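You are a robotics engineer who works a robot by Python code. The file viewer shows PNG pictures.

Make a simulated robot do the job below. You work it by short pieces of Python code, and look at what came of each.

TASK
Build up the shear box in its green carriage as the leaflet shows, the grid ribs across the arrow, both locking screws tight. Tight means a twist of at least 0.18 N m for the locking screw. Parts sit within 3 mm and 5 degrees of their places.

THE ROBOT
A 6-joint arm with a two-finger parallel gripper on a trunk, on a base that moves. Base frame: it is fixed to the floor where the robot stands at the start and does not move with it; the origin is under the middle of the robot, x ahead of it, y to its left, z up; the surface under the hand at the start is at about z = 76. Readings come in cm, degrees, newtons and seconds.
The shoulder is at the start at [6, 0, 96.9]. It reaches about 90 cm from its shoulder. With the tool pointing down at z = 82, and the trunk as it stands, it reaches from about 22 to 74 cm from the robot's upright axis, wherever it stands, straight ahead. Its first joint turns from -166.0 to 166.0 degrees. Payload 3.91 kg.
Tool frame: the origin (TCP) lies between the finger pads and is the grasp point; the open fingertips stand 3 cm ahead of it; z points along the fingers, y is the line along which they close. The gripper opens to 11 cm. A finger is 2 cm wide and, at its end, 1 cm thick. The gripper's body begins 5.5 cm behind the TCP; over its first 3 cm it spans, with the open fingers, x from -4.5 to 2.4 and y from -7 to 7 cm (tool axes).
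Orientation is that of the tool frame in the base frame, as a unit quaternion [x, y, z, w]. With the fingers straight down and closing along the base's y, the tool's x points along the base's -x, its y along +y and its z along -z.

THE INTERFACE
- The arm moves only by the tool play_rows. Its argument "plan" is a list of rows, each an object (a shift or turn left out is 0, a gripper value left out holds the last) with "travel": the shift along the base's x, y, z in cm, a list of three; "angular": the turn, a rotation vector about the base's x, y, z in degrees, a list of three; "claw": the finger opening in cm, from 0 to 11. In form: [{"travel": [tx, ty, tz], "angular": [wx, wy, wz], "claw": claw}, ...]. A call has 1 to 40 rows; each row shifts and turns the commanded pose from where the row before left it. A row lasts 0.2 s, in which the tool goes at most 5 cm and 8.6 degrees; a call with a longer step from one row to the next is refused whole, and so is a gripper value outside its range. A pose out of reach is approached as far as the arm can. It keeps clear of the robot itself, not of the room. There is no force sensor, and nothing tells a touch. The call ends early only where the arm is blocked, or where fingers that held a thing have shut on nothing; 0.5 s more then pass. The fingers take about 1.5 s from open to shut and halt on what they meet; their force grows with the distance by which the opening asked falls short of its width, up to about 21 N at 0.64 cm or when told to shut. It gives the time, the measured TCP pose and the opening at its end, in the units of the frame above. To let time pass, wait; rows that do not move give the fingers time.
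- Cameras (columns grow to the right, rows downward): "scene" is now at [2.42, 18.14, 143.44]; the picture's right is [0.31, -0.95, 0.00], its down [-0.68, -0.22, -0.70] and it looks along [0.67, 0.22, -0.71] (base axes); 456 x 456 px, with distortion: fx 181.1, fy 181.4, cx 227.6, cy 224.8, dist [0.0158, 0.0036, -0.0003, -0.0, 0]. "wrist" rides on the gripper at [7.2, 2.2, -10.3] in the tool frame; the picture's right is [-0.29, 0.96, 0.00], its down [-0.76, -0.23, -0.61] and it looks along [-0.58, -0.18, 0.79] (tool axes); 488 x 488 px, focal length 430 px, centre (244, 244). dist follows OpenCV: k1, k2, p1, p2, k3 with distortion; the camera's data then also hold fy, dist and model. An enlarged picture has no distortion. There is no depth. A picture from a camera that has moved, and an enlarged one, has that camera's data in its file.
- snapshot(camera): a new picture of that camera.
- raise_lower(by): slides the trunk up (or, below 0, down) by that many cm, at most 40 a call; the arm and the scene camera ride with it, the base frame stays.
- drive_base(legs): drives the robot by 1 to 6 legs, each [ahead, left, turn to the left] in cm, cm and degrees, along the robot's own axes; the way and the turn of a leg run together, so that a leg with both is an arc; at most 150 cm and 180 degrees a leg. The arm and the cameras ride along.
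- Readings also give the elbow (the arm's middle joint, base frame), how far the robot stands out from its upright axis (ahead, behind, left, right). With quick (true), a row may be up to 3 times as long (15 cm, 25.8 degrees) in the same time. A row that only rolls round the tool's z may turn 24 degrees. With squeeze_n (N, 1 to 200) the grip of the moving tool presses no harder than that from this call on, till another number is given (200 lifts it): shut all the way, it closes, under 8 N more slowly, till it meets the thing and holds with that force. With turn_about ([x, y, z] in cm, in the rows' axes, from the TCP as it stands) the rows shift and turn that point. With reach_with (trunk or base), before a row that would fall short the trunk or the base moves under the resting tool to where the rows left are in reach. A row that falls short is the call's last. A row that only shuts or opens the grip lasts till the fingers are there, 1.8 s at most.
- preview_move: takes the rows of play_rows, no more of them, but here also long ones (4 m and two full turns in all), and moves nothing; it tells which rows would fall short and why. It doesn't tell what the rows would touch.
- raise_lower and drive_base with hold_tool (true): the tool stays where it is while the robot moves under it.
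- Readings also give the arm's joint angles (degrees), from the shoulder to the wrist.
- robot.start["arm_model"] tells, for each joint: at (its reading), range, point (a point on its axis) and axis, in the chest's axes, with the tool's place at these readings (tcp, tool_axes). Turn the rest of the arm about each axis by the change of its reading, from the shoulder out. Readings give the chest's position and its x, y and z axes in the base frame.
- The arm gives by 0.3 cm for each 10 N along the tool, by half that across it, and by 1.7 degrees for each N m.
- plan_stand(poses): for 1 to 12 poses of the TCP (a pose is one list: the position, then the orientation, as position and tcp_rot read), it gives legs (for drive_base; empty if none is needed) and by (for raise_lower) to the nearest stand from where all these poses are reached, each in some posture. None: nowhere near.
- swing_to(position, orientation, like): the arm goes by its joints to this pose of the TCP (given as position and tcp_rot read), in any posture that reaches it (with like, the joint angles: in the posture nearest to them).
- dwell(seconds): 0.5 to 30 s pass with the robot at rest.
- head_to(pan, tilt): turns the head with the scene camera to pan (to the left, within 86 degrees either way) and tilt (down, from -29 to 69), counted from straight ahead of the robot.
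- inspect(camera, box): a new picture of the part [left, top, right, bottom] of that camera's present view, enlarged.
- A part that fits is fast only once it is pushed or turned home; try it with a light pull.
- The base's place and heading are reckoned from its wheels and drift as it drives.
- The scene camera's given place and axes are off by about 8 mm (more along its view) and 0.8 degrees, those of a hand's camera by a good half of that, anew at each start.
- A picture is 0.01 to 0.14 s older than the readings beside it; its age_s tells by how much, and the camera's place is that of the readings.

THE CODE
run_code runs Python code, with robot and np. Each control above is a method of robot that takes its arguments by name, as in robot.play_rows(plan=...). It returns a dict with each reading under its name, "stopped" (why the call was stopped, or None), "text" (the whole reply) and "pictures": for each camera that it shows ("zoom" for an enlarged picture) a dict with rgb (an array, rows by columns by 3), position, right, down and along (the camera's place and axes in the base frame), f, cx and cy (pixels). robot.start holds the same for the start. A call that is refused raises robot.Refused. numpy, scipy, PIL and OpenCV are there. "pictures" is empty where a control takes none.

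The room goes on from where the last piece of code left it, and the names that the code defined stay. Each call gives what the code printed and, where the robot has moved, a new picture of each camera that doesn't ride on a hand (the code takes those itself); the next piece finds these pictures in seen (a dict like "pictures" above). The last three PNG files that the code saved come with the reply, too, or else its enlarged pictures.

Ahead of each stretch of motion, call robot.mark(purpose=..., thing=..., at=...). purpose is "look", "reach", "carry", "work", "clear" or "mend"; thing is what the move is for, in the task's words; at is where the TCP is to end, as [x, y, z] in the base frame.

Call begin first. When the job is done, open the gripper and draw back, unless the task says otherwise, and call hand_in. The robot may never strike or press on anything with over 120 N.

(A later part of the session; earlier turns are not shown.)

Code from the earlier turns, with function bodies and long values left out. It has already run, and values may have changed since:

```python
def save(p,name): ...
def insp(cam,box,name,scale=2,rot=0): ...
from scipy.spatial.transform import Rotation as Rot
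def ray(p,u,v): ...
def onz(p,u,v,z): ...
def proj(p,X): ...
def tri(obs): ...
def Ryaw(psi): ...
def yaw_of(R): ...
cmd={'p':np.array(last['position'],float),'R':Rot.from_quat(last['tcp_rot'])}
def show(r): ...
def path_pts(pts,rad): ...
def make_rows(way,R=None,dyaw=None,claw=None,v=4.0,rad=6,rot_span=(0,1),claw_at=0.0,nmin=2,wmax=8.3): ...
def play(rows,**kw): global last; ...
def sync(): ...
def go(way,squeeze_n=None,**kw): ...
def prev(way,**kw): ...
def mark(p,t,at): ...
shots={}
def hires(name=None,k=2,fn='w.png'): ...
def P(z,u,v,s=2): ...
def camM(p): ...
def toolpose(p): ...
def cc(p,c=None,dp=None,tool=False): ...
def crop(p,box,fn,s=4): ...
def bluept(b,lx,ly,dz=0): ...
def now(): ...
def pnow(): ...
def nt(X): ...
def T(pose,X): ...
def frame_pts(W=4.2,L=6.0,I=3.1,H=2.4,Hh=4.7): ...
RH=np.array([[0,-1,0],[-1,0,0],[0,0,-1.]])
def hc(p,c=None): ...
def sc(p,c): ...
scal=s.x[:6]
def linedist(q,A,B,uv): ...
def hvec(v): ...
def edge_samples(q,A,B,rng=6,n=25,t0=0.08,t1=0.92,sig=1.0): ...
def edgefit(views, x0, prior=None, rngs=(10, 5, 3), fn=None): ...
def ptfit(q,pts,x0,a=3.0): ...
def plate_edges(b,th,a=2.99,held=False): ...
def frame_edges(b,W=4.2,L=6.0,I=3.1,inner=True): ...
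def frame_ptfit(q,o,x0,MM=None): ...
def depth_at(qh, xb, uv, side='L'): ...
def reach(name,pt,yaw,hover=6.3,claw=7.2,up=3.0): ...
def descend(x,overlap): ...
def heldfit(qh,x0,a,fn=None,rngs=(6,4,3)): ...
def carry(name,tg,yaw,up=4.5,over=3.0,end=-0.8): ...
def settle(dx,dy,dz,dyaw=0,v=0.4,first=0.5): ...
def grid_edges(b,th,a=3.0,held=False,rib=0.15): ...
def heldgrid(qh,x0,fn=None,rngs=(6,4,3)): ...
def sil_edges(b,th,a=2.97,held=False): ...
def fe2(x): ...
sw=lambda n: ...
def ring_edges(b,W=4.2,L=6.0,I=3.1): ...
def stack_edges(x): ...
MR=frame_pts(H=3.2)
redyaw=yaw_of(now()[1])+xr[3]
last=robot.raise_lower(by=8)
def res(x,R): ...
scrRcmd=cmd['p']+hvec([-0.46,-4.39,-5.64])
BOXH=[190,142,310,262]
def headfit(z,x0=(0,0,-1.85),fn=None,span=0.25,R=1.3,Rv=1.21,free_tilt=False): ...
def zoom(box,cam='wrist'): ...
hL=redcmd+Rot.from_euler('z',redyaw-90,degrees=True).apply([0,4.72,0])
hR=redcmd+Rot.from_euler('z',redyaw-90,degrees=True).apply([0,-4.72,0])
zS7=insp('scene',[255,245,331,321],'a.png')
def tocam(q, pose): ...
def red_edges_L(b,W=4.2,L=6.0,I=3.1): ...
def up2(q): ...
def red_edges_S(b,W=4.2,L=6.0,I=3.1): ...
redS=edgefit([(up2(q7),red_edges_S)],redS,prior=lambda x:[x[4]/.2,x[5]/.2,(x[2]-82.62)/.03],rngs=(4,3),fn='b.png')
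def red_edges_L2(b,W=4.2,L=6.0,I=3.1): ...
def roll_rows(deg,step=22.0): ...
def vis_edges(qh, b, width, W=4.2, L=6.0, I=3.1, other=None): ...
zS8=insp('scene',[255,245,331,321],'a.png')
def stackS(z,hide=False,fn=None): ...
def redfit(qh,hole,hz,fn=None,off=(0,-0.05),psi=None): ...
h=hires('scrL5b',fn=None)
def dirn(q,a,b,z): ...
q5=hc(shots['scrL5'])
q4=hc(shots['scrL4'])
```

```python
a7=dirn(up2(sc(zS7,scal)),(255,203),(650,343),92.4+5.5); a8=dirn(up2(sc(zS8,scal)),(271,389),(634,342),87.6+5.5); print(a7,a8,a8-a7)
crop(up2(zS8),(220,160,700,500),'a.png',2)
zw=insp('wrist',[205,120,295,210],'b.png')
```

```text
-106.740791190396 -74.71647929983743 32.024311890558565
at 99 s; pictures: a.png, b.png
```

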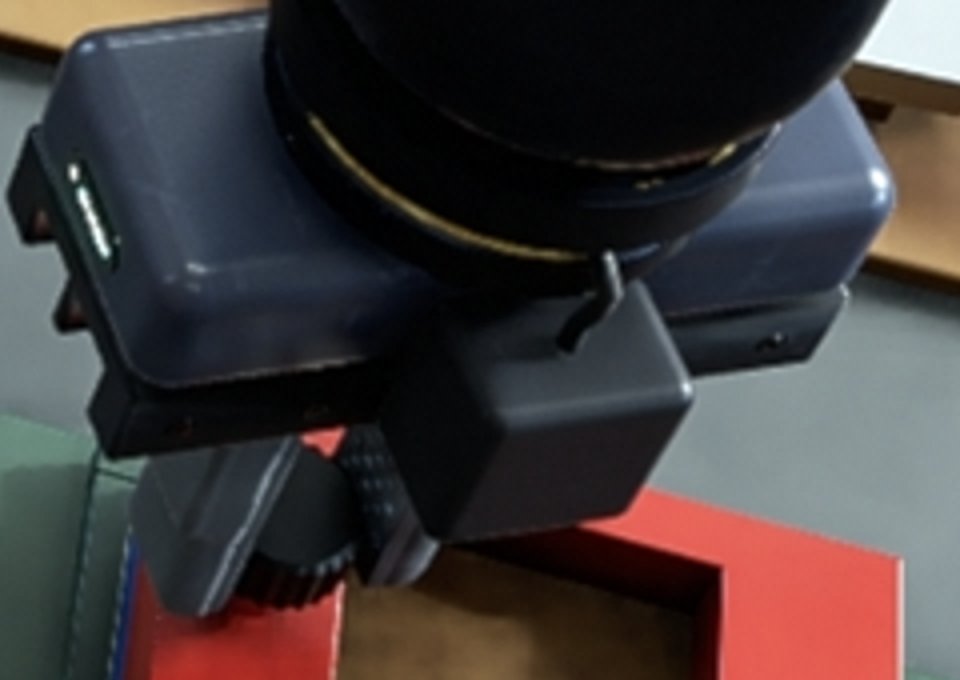

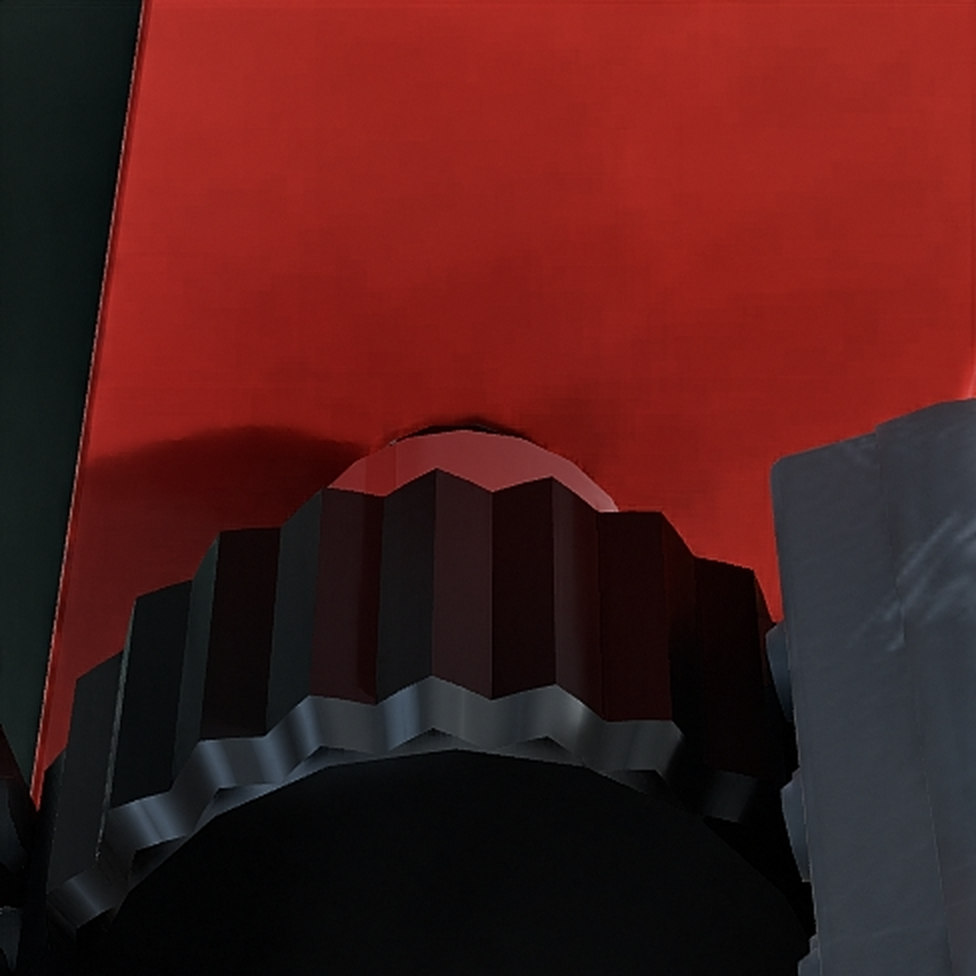

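```python
hLcmd=cmd['p'].copy()
mark('clear','first locking screw',cmd['p']+[0,0,4])
play([{'claw':4.0}])
h=hires('scrL6',fn=None); xr=redfit(hc(h),'hL',-4.82,psi=-164.0)
x=headfit(zoom(BOXH),(0,-0.06,-1.55),span=0.2,fn='a.png')
p=cmd['p'].copy(); tg=np.array([scrRcmd[0],scrRcmd[1]-0.05,89.0])
mark('reach','second locking screw',[tg[0],tg[1],85.1])
go([[p[0],p[1],92],[tg[0],tg[1],91.0],tg],R=Ryaw(79.3),dyaw=244.3,rad=[2.5,1.5],rot_span=(0.03,0.98))
pnow()
h=hires('scrR0'); qh=hc(h)
xs=headfit(zoom([205,115,287,197]),(0,0,-5.65),span=0.36,fn='b.png')
```

```text
t 99.6 pos [60.06, 94.37, 87.51] yaw -164.94 tilt [-0.03  0.23] w 4.02 stop None 
  j [-9.5, 35.1, 0.0, 107.2, 0.3, 37.8, 163.8] cmd [59.75 94.5  87.14] -165.00 chest [17.56, 96.08, 105.01]
edgefit [  -4.267    2.019   -4.74  -115.744    0.19    -0.278] med res 0.38 n 191
edgefit [  -4.268    2.014   -4.728 -115.785    0.252   -0.355] med res 0.31 n 175
hole [-0.04 -0.03 -4.71] red yaw 80.21
head [-0.037  0.027 -1.522  0.83 ] score 0.617
t 107.7 pos [85.96, 67.64, 89.22] yaw 79.13 tilt [ 0.16 -0.02] w 4.02 stop None 
  j [13.1, 78.3, 0.0, 16.0, 0.1, 85.6, -102.8] cmd [85.95 67.67 89.  ] 79.30 chest [17.51, 96.05, 104.97]
cam-tcp [85.98 67.61 89.14] yaw 79.12 tilt [0.12 0.03] minus cmd [ 0.03 -0.06  0.14]
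head [ 0.002  0.011 -5.475  0.812] score 0.567
at 108 s; pictures: scene, a.png, w.png, b.png
```

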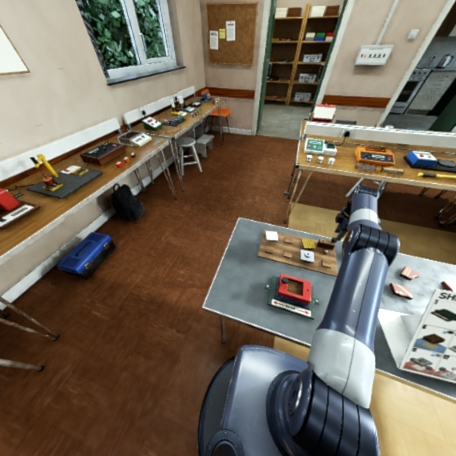

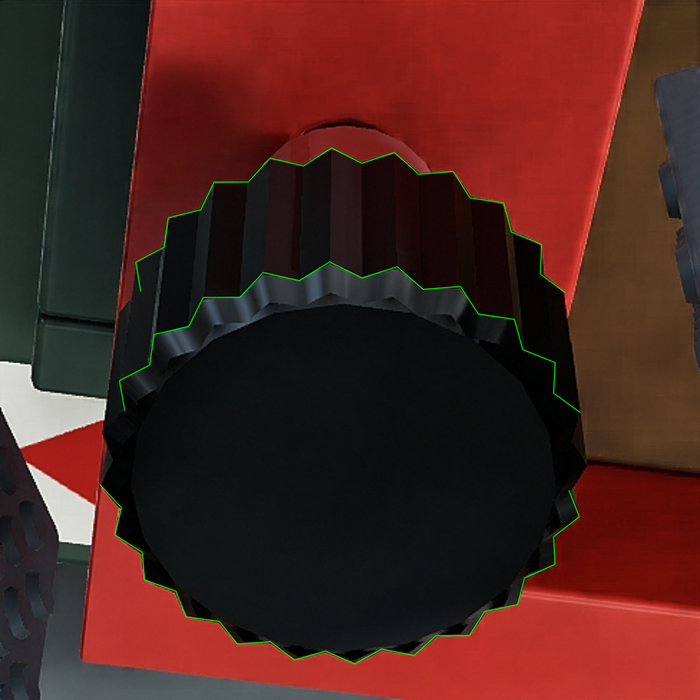

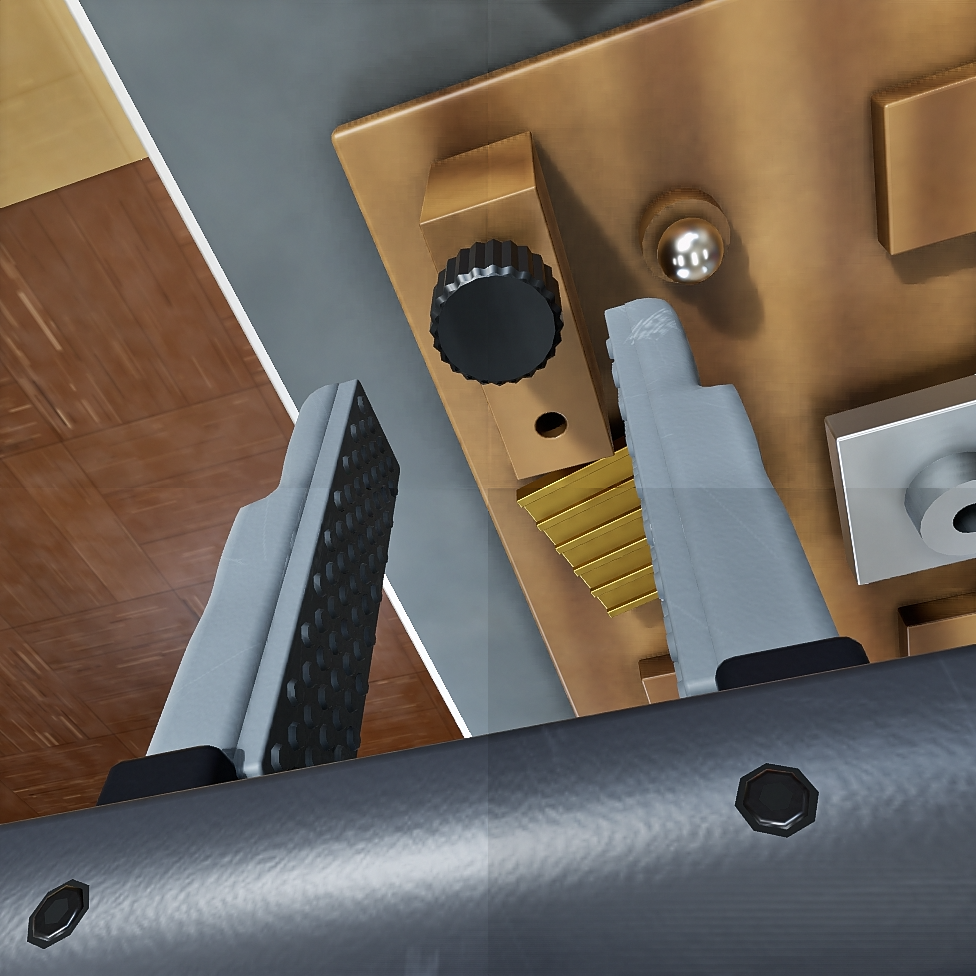

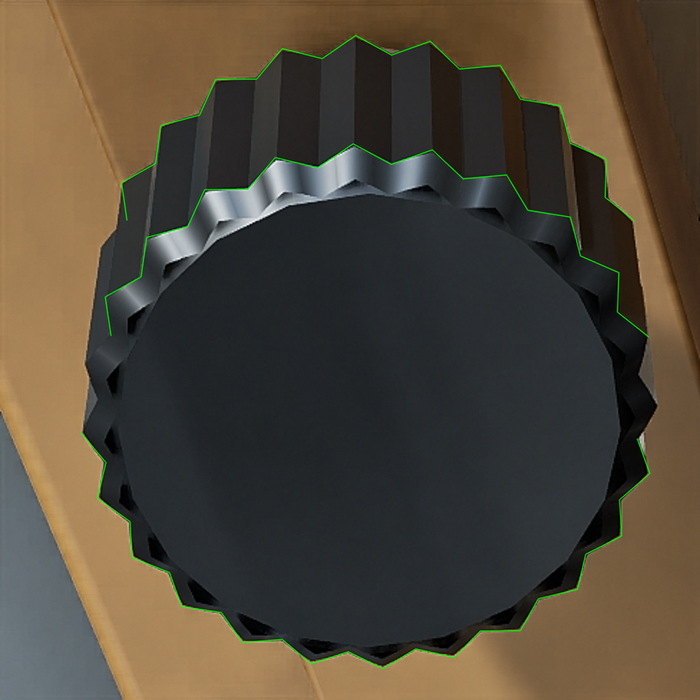

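```python
def go(way,squeeze_n=None,rest=1,**kw):
    rows,_,_=make_rows(way,**kw)
    return play(rows+[{}]*rest,**({'squeeze_n':squeeze_n} if squeeze_n else {}))
descend([0.0,0.02,-5.5,0],1.3)
x=headfit(zoom(BOXH),(0,-0.06,-1.67),span=0.2,fn='a.png')
d=np.array([x[0]+0.01,x[1]+0.06,0])
play(([{'travel':list(hvec(d))}] if np.abs(d).max()>0.04 else [])+[{'claw':0}])
x=headfit(zoom(BOXH),(0,-0.06,-1.67),span=0.12,fn='a.png')
p=cmd['p'].copy(); hRc=hLcmd+(hR-hL); print(hRc)
prev([p+[0,0,6.8],[hRc[0],hRc[1],92.8],[hRc[0],hRc[1],91.2]],R=Ryaw(151),rad=[2.0,1.0],rot_span=(0.2,0.95))
```

```text
t 108.8 pos [86.09, 67.7, 85.34] yaw 79.13 tilt [0. 0.] w 4.02 stop None 
  j [13.1, 81.0, 0.0, 17.0, 0.1, 81.9, -102.8] cmd [85.96 67.69 85.2 ] 79.30 chest [17.51, 96.04, 104.97]
head [-0.003  0.063 -1.741  0.824] score 0.620
t 109.7 pos [86.05, 67.62, 85.46] yaw 79.13 tilt [0. 0.] w 2.32 stop None 
  j [12.9, 81.0, 0.0, 16.9, 0.1, 82.1, -102.6] cmd [85.99 67.81 85.2 ] 79.30 chest [17.51, 96.04, 104.97]
head [-0.012 -0.14  -1.807  0.956] score 0.488
[57.99 85.23 87.14]
15 every row is in reach
at 110 s; pictures: scene, a.png
```

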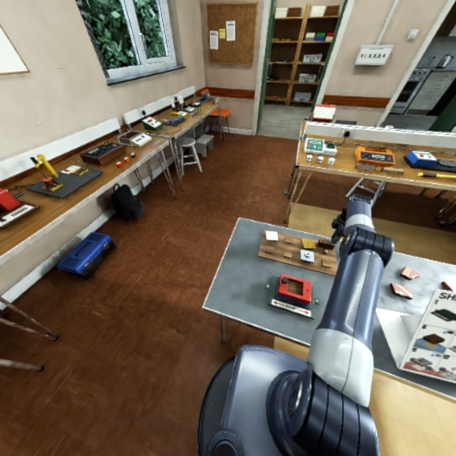

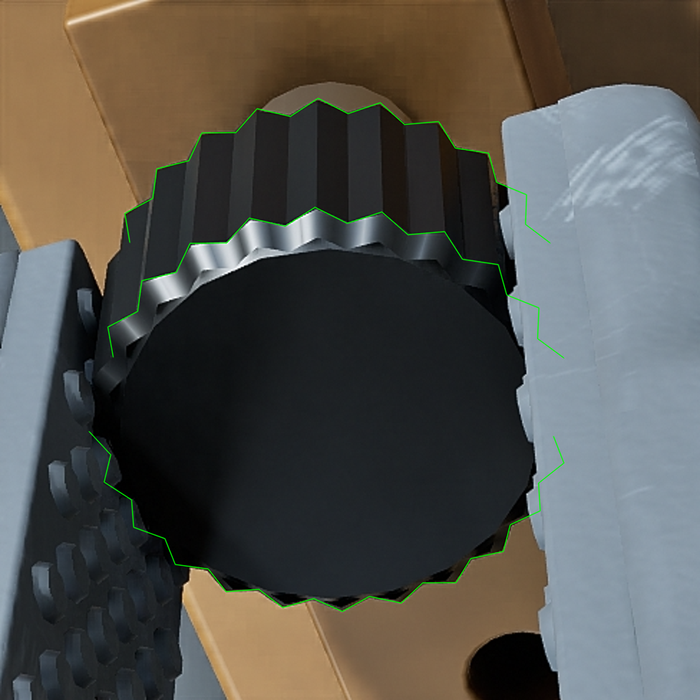

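```python
tg=np.array([hRc[0]-0.05,hRc[1]+0.04,91.5])
mark('carry','second locking screw',[tg[0],tg[1],87.4])
go([p+[0,0,6.8],[tg[0],tg[1],92.8],tg],R=Ryaw(151),rad=[2.0,1.0],rot_span=(0.2,0.97),v=3.0,rest=2)
h=hires('scrR2'); qh=hc(h)
xr=redfit(qh,'hR',-9.2,off=(0,-0.1),fn='w.png')
zS7=insp('scene',[255,245,331,321],'a.png')
zw=insp('wrist',[215,85,325,195],'b.png')
```

```text
t 114.0 pos [58.05, 85.24, 91.67] yaw 150.93 tilt [0.14 0.08] w 2.32 stop None 
  j [5.2, 28.6, 0.0, 107.3, 0.2, 44.0, -166.7] cmd [57.94 85.27 91.5 ] 151.00 chest [17.33, 95.92, 104.94]
edgefit [  4.642   1.428  -9.481 -71.783   2.769  -0.313] med res 0.22 n 127
edgefit [  4.641   1.428  -9.479 -71.783   2.755  -0.301] med res 0.23 n 128
hole [ 0.18 -0.04 -9.7 ] red yaw 79.14
at 114 s; pictures: scene, w.png, a.png, b.png
```

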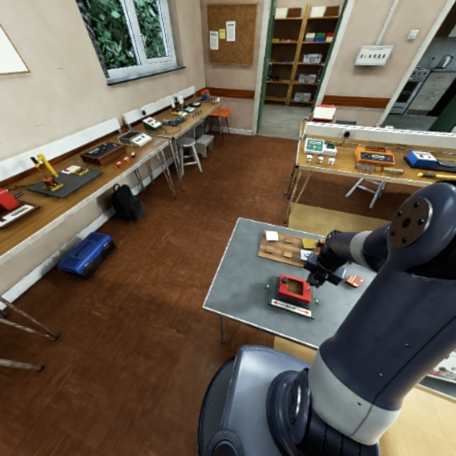

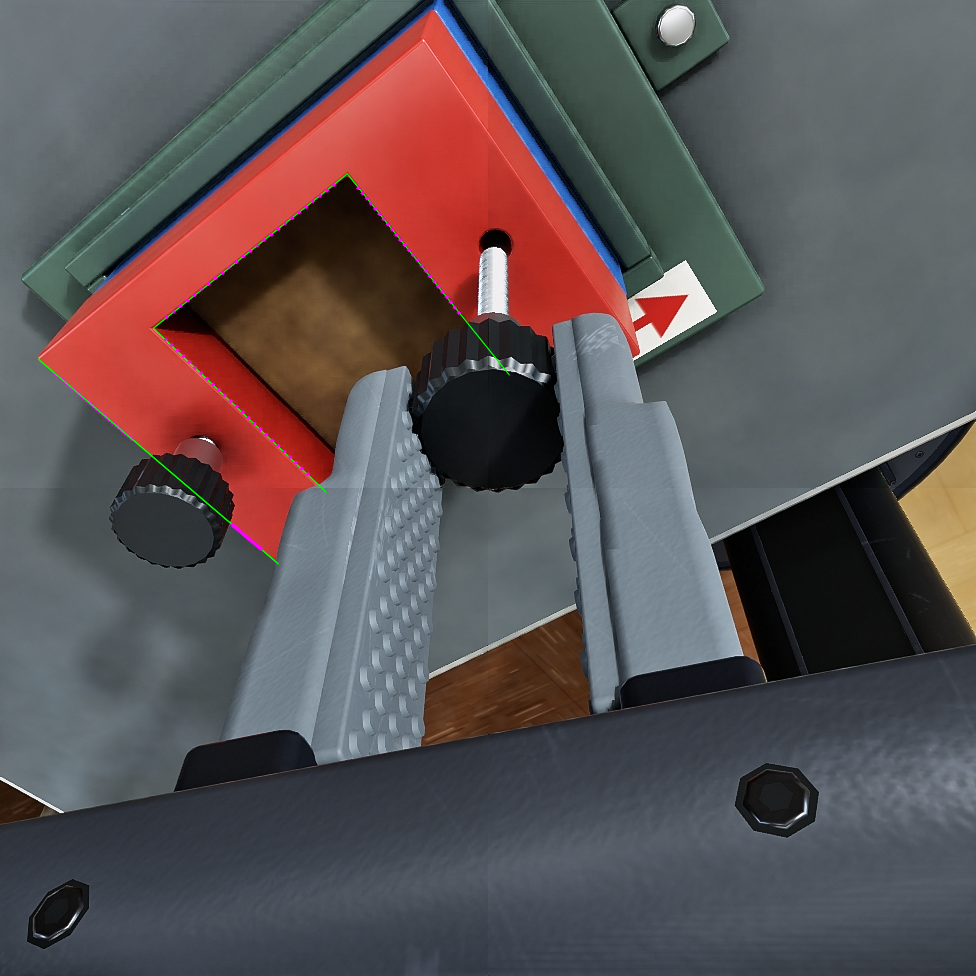

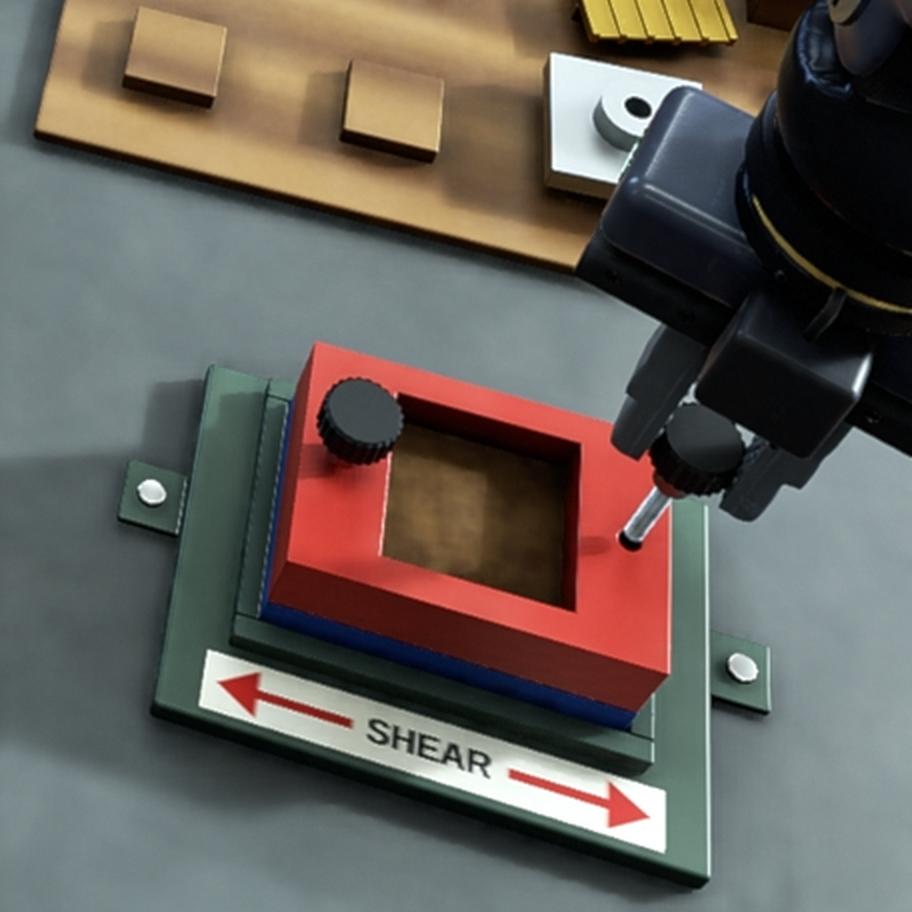

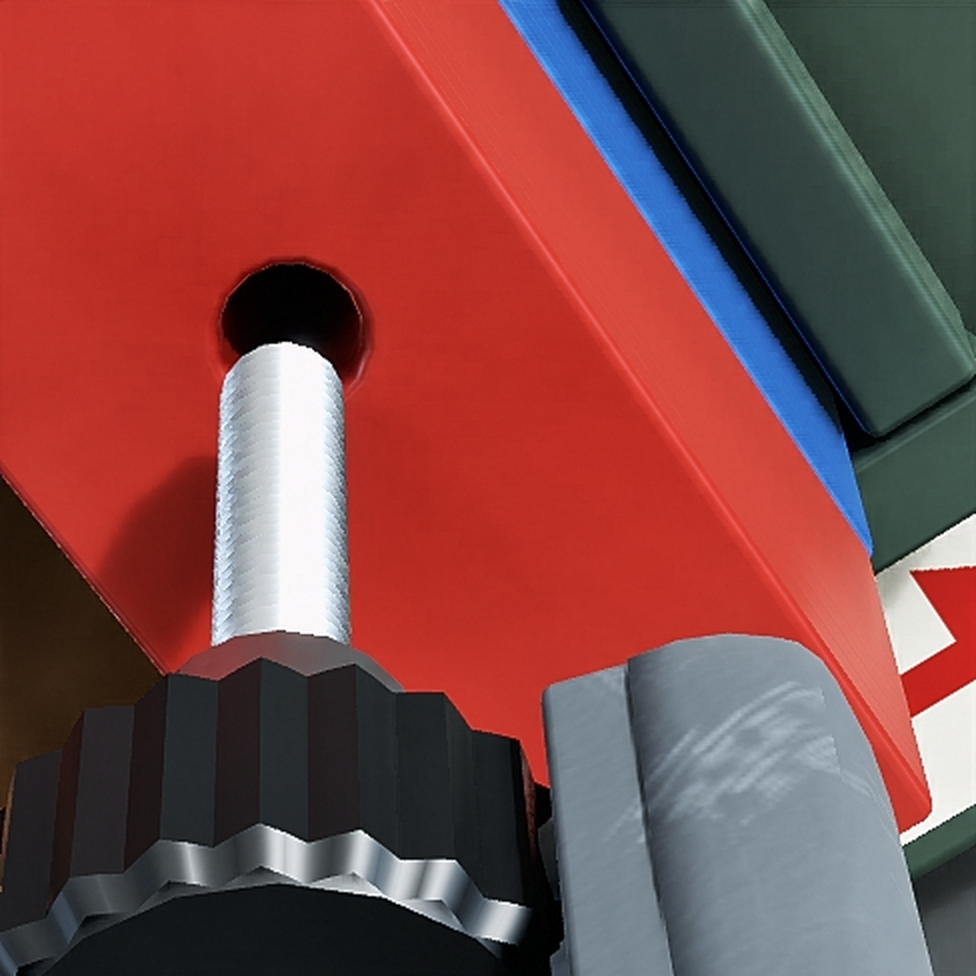

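```python
def redfit(qh,hole,hz,fn=None,off=(0,-0.05),psi=None):
    Rq=Rot.from_matrix(toolpose(shots_raw(qh))[1])
    psi=yaw_of(Rq) if psi is None else psi
    up=RH@Rq.inv().apply([0,0,1])
    yw=(redyaw-psi+180)%360-180
    u=Rot.from_euler('z',-yw,degrees=True).apply(up); tl=np.degrees([-u[1],u[0]])
    c=np.array([off[0],off[1],hz])-Rot.from_euler('z',yw,degrees=True).apply(MR[hole] if hole else (0,0,0)); x=np.r_[c,yw]
    for rn in ((12,6),(4,3)):
        X=np.r_[x,tl]; cam=tocam(qh,X)['position']; E=[]
        for e in vis_edges(qh,X,0):
            a,b=np.array(e[0],float),np.array(e[1],float); k=0 if a[0]==b[0] else 1; outer=abs(a[k])>3.5
            fc=(cam[k]-a[k])*np.sign(a[k])*(1 if outer else -1)
            if outer and fc>0: a[2]=b[2]=-3.2
            elif fc<0: a[k]-=np.sign(a[k])*(0.012 if outer else -0.012); b[k]=a[k]
            E.append((a,b,e[2],e[3]))
        x=edgefit([(qh,lambda x:[(T(np.r_[x,tl],e[0]),T(np.r_[x,tl],e[1]),e[2],e[3]) for e in E])],x,rngs=rn,fn=fn)
    x=np.r_[x,tl]
    print('hole',T(x,MR[hole]) if hole else '','red yaw %.2f'%((x[3]+psi)%360),'tilt',tl)
    return x
def shots_raw(qh):
    for v in shots.values():
        if v['rgb'] is qh['rgb']: return v
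xr=redfit(qh,'hR',-9.2,off=(0,-0.1),fn='w.png')
hz=T(xr,MR['hR'])[2]; hole=onz(*P(hc(zw),293,331),hz); print('hole',hole,'tip',onz(*P(hc(zw),282,397),-8.31))
q7=sc(zS7,scal); crop(up2(q7),(590,480,690,580),'c.png',6)
redS=edgefit([(up2(q7),lambda b:red_edges_S(b)[2:6]+red_edges_S(b)[7:])],redS,prior=lambda x:[x[4]/.002,(x[5]+.33)/.002,(x[2]-82.62)/.001],rngs=(4,3))
X,e=tri([P(tocam(hc(zw),xr),282,397),P(tocam(q7,redS),636,529)]); print('tip in red frame',X,e,'tip in hand',T(xr,X))
for k,hz_ in (('scrL4',-5.04),('scrL6',-4.75)): redfit(hc(shots[k]),'hL',hz_)
```

```text
edgefit [  4.437   1.26   -8.883 -71.352] med res 0.49 n 174
edgefit [  4.437   1.259  -8.882 -71.367] med res 0.49 n 175
hole [-0.02 -0.24 -8.88] red yaw 79.46 tilt [-0.03  0.21]
hole [-0.06 -0.27 -8.88] tip [ 0.02 -0.19 -8.31]
edgefit [ 59.031  89.852  82.62  -10.704   0.     -0.33 ] med res 0.25 n 128
tip in red frame [ 0.03 -4.7   0.77] [0.00028567384976072117, 0.0002856738497614669] tip in hand [-0.   -0.27 -8.11]
edgefit [ -4.63   -0.599  -5.014 -83.845] med res 0.86 n 166
edgefit [ -4.627  -0.596  -5.017 -83.96 ] med res 0.65 n 152
hole [ 0.05 -0.1  -5.01] red yaw 79.06 tilt [ 0.12 -0.04]
edgefit [  -4.261    2.015   -4.748 -115.615] med res 0.71 n 200
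edgefit [  -4.251    2.012   -4.751 -115.617] med res 0.57 n 175
hole [-0.01 -0.02 -4.76] red yaw 79.23 tilt [-0.14 -0.01]
at 114 s; pictures: w.png, c.png
```

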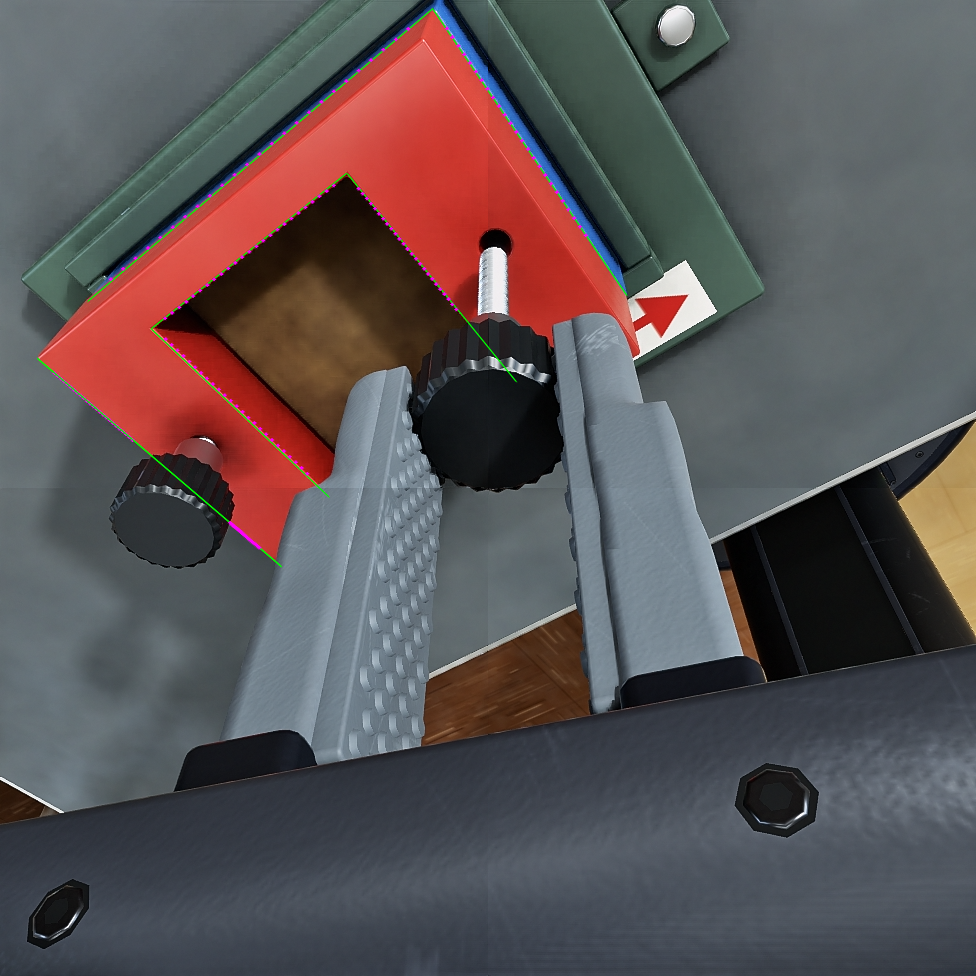

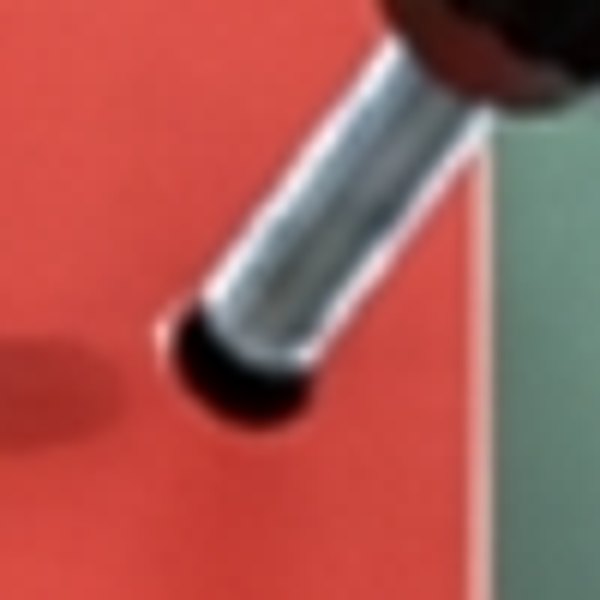

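```python
settle(-0.05,-0.01,-1.25,0,first=0.35,v=0.5)
h=hires('scrR3'); qh=hc(h)
xr=redfit(qh,'hR',-7.7,off=(0,-0.2))
x=headfit(zoom(BOXH),(0,-0.14,-1.8),span=0.08)
zw=insp('wrist',[215,85,325,195],'b.png')
```

```text
t 115.1 pos [58.04, 85.16, 90.36] yaw 150.93 tilt [0.14 0.08] w 2.32 stop None 
  j [5.3, 30.1, 0.0, 107.7, 0.2, 42.0, -166.8] cmd [57.93 85.22 90.25] 151.00 chest [17.33, 95.92, 104.94]
edgefit [  4.538   1.316  -7.739 -71.263] med res 0.28 n 175
edgefit [  4.535   1.318  -7.733 -71.206] med res 0.26 n 160
hole [ 0.09 -0.2  -7.72] red yaw 79.61 tilt [-0.12  0.27]
head [-0.011 -0.136 -1.819  0.972] score 0.510
at 115 s; pictures: scene, w.png, b.png
```

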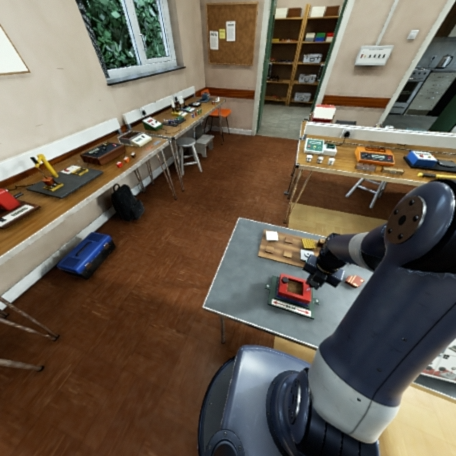

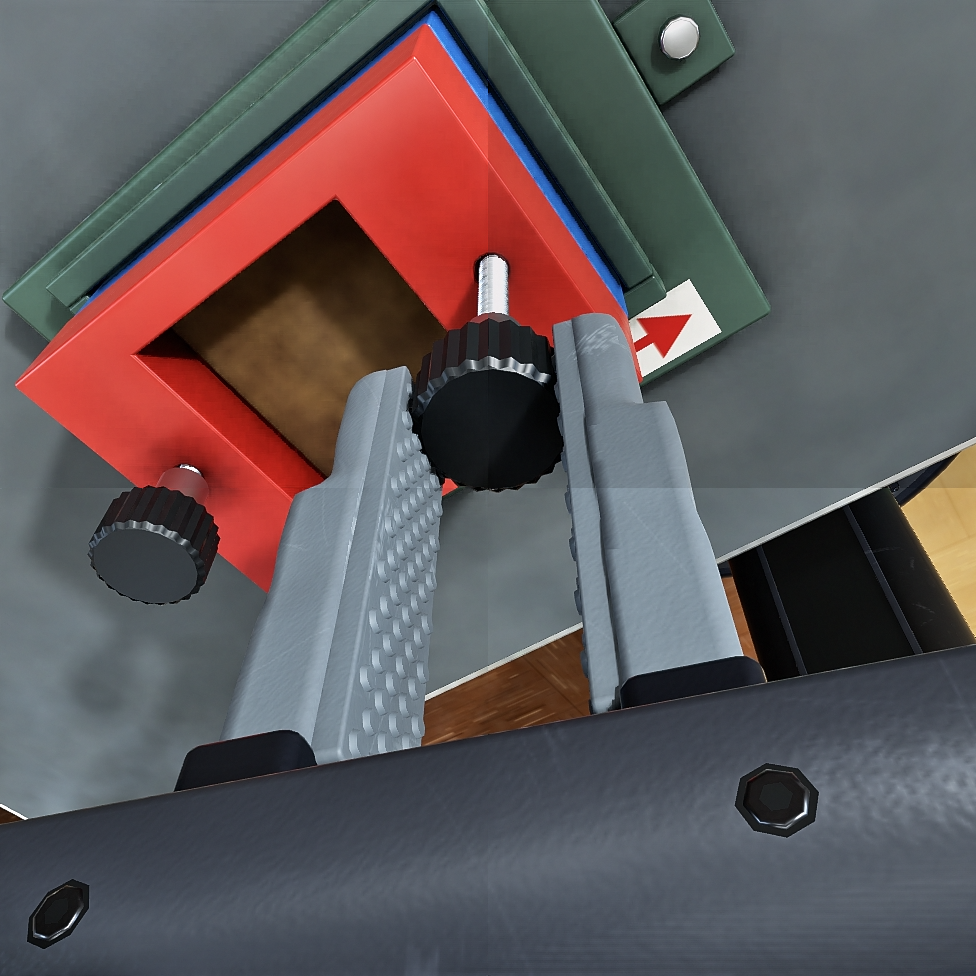

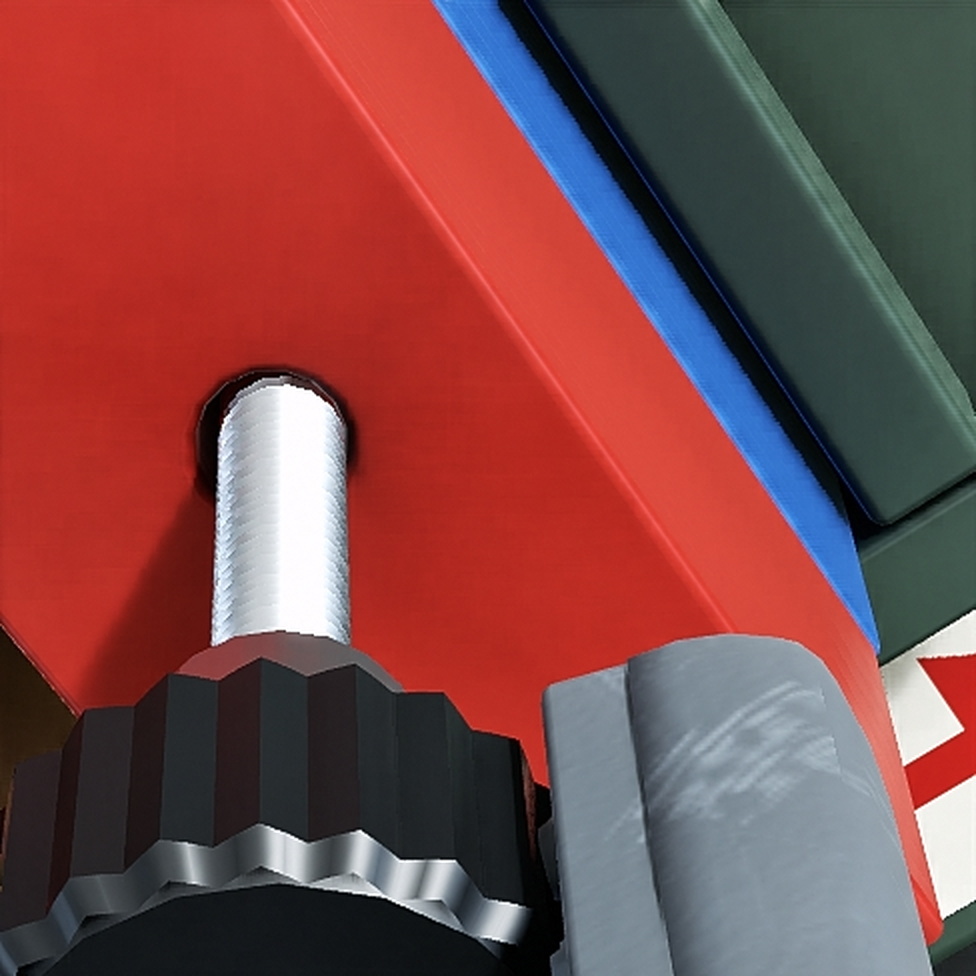

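```python
settle(0.01,0.0,-2.78,0,first=0.25,v=0.6)
h=hires('scrR4',fn=None); qh=hc(h)
xr=redfit(qh,'hR',-5.15,off=(0,-0.17))
x=headfit(zoom(BOXH),(0,-0.14,-1.8),span=0.08)
zw=insp('wrist',[205,120,295,210],'a.png',scale=1)
hz=T(xr,MR['hR'])[2]; print('head over red',x[2]-hz)
if abs(x[2]-hz-3.33)<0.15:
    mark('work','second locking screw',cmd['p'])
    ecc=np.array([0,-0.12,0]); axis=cmd['p']+hvec(ecc); psi0=yaw_of(cmd['R']); rows=[]; pp=cmd['p'].copy()
    for i in range(1,40):
        a=-330/39*i; pn=axis-Rot.from_euler('z',psi0+a-90,degrees=True).apply(ecc)+[0,0,-0.06*i/39]
        rows.append({'travel':[float(v) for v in pn-pp],'angular':[0,0,-330/39]}); pp=pn
    play(rows+[{}])
    h=hires('scrR5'); qh=hc(h)
    xr=redfit(qh,'hR',-5.05,off=(0,-0.15))
    x=headfit(zoom(BOXH),(0,-0.14,-1.8),span=0.08); print('head over red',x[2]-T(xr,MR['hR'])[2])
    zw=insp('wrist',[205,120,295,210],'b.png',scale=1)
```

```text
t 117.0 pos [57.99, 85.26, 87.97] yaw 150.93 tilt [0.25 0.05] w 2.32 stop None 
  j [5.3, 34.0, 0.0, 108.3, 0.2, 37.5, -166.7] cmd [57.93 85.23 87.47] 151.00 chest [17.32, 95.92, 104.95]
edgefit [  4.502   1.316  -5.103 -71.304] med res 0.49 n 225
edgefit [  4.502   1.313  -5.094 -71.302] med res 0.27 n 196
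hole [ 0.05 -0.19 -5.09] red yaw 79.58 tilt [-0.03  0.21]
head [-0.01  -0.14  -1.82   0.863] score 0.495
head over red 3.2720220622249347
t 125.2 pos [58.08, 85.11, 87.76] yaw -178.85 tilt [-0.    0.34] w 2.32 stop None 
  j [5.5, 34.2, 0.0, 108.2, 0.5, 37.6, 162.5] cmd [57.92 85.17 87.41] -179.00 chest [17.32, 95.95, 104.94]
edgefit [   4.588   -1.178   -5.031 -102.106] med res 0.50 n 200
edgefit [   4.582   -1.177   -5.029 -102.098] med res 0.26 n 175
hole [-0.01 -0.19 -5.01] red yaw 78.87 tilt [-0.28 -0.07]
head [-0.01  -0.146 -1.803  1.074] score 0.548
head over red 3.203518821874308
at 125 s; pictures: scene, a.png, w.png, b.png
```

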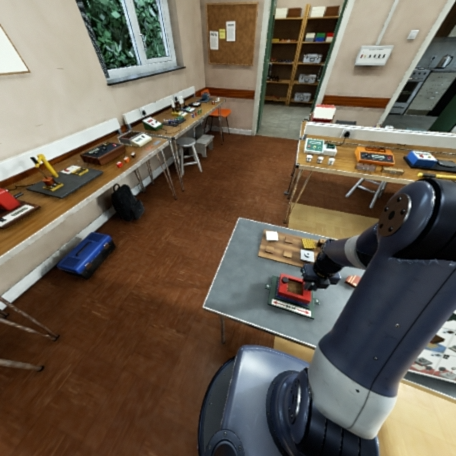

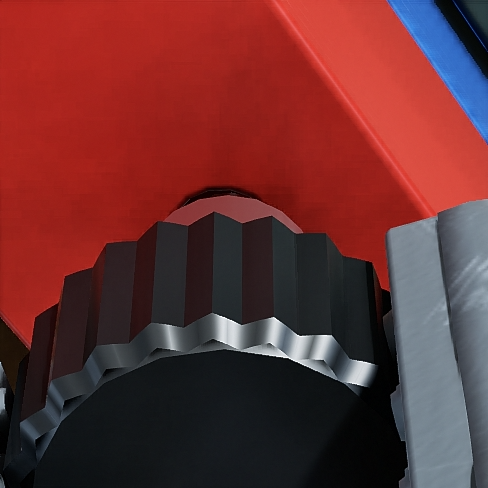

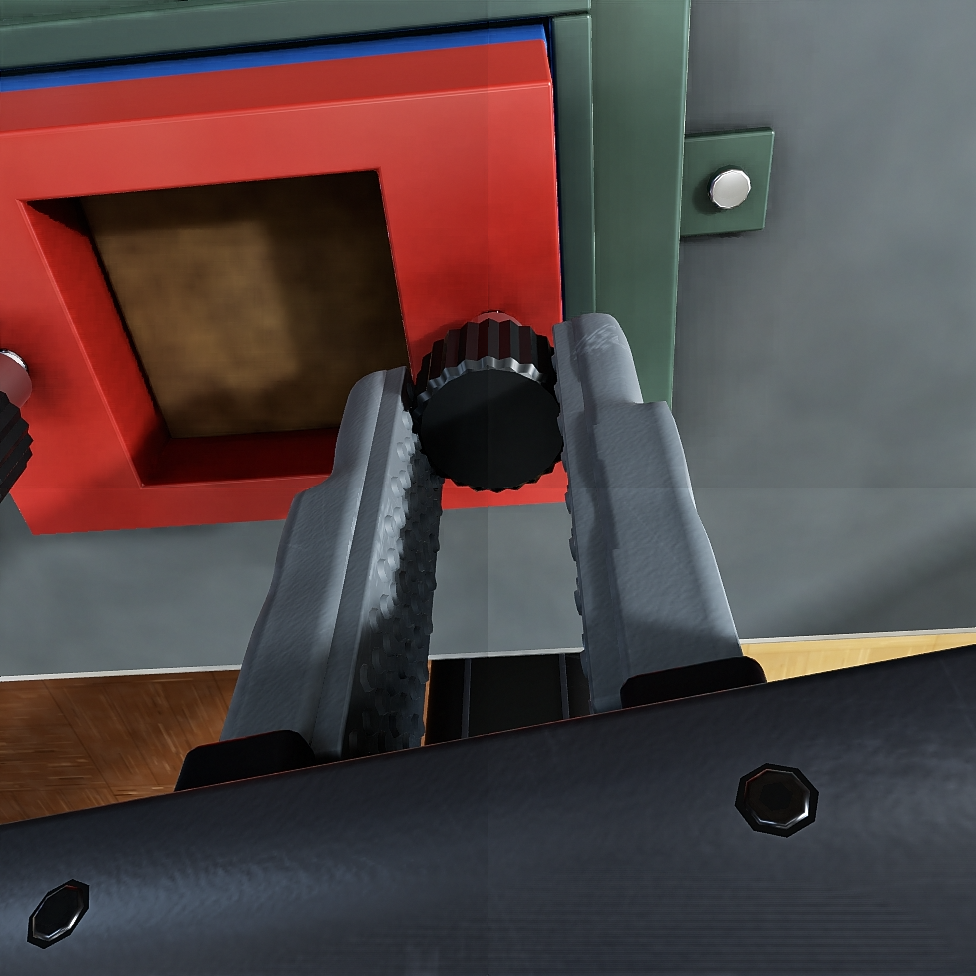

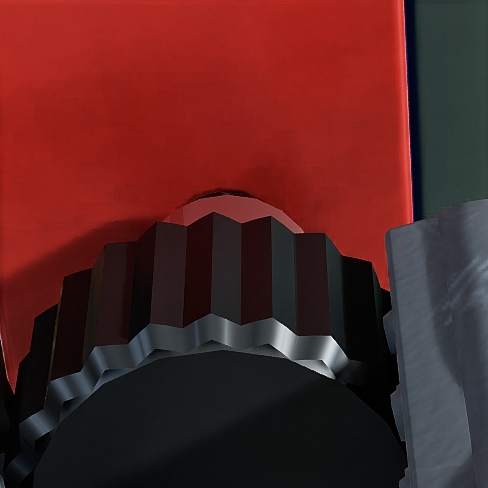

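```python
mark('work','second locking screw',cmd['p'])
play([{'claw':3.8},{'travel':list(hvec([0,-0.1,0]))}]+roll_rows(165)+[{},{}])
xa=headfit(zoom(BOXH),(0,-0.04,-1.65),span=0.24)
play(roll_rows(165)+[{},{}])
xb_=headfit(zoom(BOXH),(0,-0.04,-1.65),span=0.24,fn='a.png')
h=hires('scrR6'); qh=hc(h)
xr=redfit(qh,'hR',-4.85,off=xb_[:2]); print('head over red',xb_[2]-T(xr,MR['hR'])[2])
Rm=Rot.from_euler('z',-165,degrees=True).as_matrix()[:2,:2]
ax=np.linalg.solve(np.eye(2)-Rm,xb_[:2]-Rm@xa[:2]); print('roll axis in hand',ax)
```

```text
t 128.4 pos [58.03, 85.12, 87.66] yaw -13.90 tilt [ 0.19 -0.37] w 3.79 stop None 
  j [5.1, 34.3, 0.0, 108.3, -0.4, 37.1, -1.4] cmd [58.02 85.17 87.41] -14.00 chest [17.34, 95.92, 104.94]
head [-0.031 -0.014 -1.757  0.807] score 0.628
t 130.8 pos [58.22, 85.02, 87.69] yaw 150.93 tilt [-0.19  0.17] w 3.79 stop None 
  j [5.5, 34.5, 0.0, 107.9, 0.3, 37.7, -167.1] cmd [58.02 85.17 87.41] 151.00 chest [17.34, 95.92, 104.94]
head [ 0.088 -0.004 -1.67   1.283] score 0.563
edgefit [  4.597   1.453  -4.893 -71.351] med res 0.53 n 199
edgefit [  4.599   1.446  -4.881 -71.381] med res 0.32 n 174
hole [ 0.15 -0.05 -4.87] red yaw 79.37 tilt [-0.09 -0.11]
head over red 3.2034210192137955
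roll axis in hand [ 0.03 -0.02]
at 131 s; pictures: scene, a.png, w.png
```

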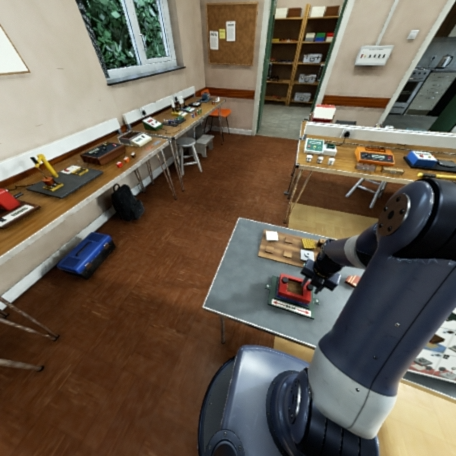

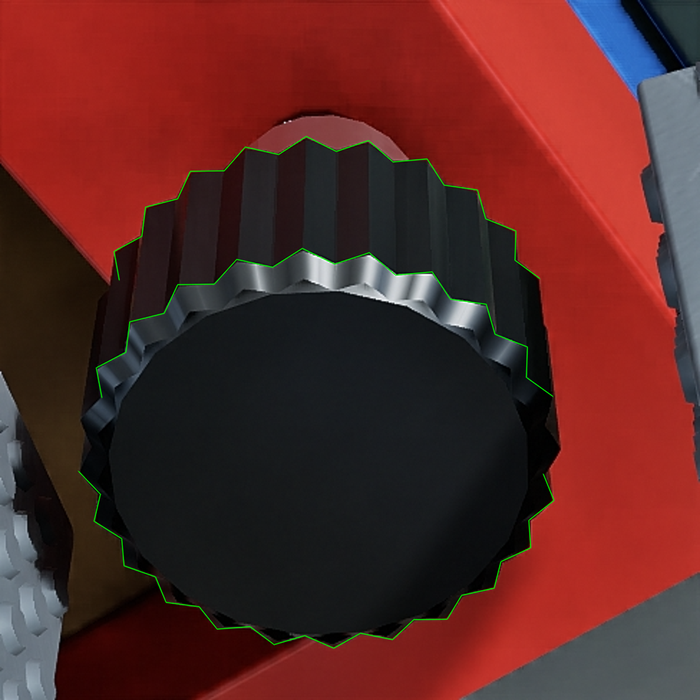

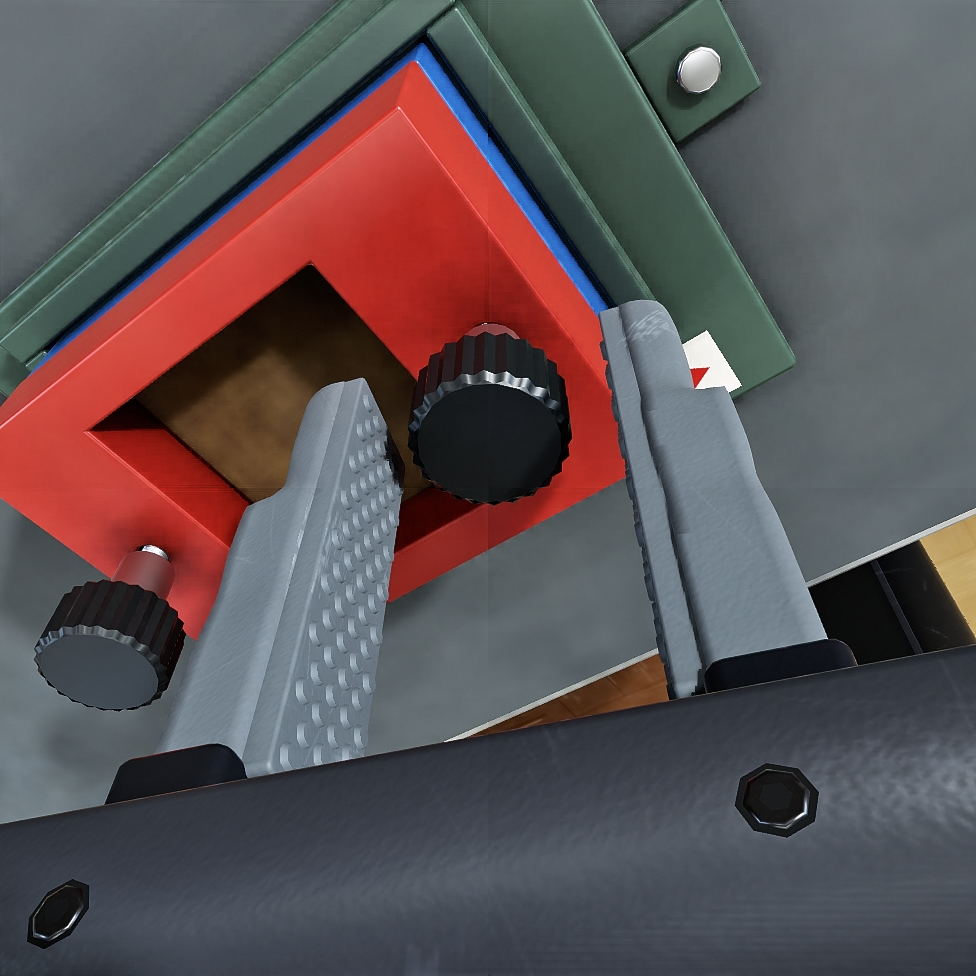

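```python
def state(hole,name,hz,z0,fn='a.png'):
    x=headfit(zoom(BOXH),(0,-0.02,z0),span=0.16,fn=fn)
    h=hires(name,fn=None); xr=redfit(hc(h),hole,hz,off=x[:2]); print('== head over red %.2f phase %.2f'%(x[2]-T(xr,MR[hole])[2],x[3]))
    return x,xr
play([{'travel':list(hvec([0.06,0.0,0]))},{'claw':0}])
x0=headfit(zoom(BOXH),(0,-0.02,-1.67),span=0.12)
play([{'travel':[0,0,-0.13]}]+roll_rows(-330)+[{},{}])
x,xr=state('hR','scrR7',-4.78,-1.67)
```

```text
t 131.5 pos [58.07, 85.16, 87.65] yaw 150.93 tilt [-0.19  0.17] w 2.32 stop None 
  j [5.3, 34.5, 0.0, 108.0, 0.3, 37.6, -166.9] cmd [58.05 85.22 87.41] 151.00 chest [17.34, 95.92, 104.94]
head [-0.008 -0.054 -1.692  1.147] score 0.525
t 135.4 pos [58.13, 85.18, 87.55] yaw -179.08 tilt [-0.23  0.11] w 2.31 stop None 
  j [5.3, 34.7, 0.0, 107.9, 0.1, 37.7, 163.2] cmd [58.05 85.22 87.28] -179.00 chest [17.32, 95.92, 104.94]
head [-0.011 -0.057 -1.686  1.178] score 0.553
edgefit [   4.601   -1.054   -4.801 -101.498] med res 0.50 n 200
edgefit [   4.594   -1.053   -4.799 -101.486] med res 0.25 n 175
hole [-0.01 -0.12 -4.79] red yaw 79.41 tilt [-0.1  -0.29]
== head over red 3.10 phase 1.18
at 135 s; pictures: scene, a.png
```

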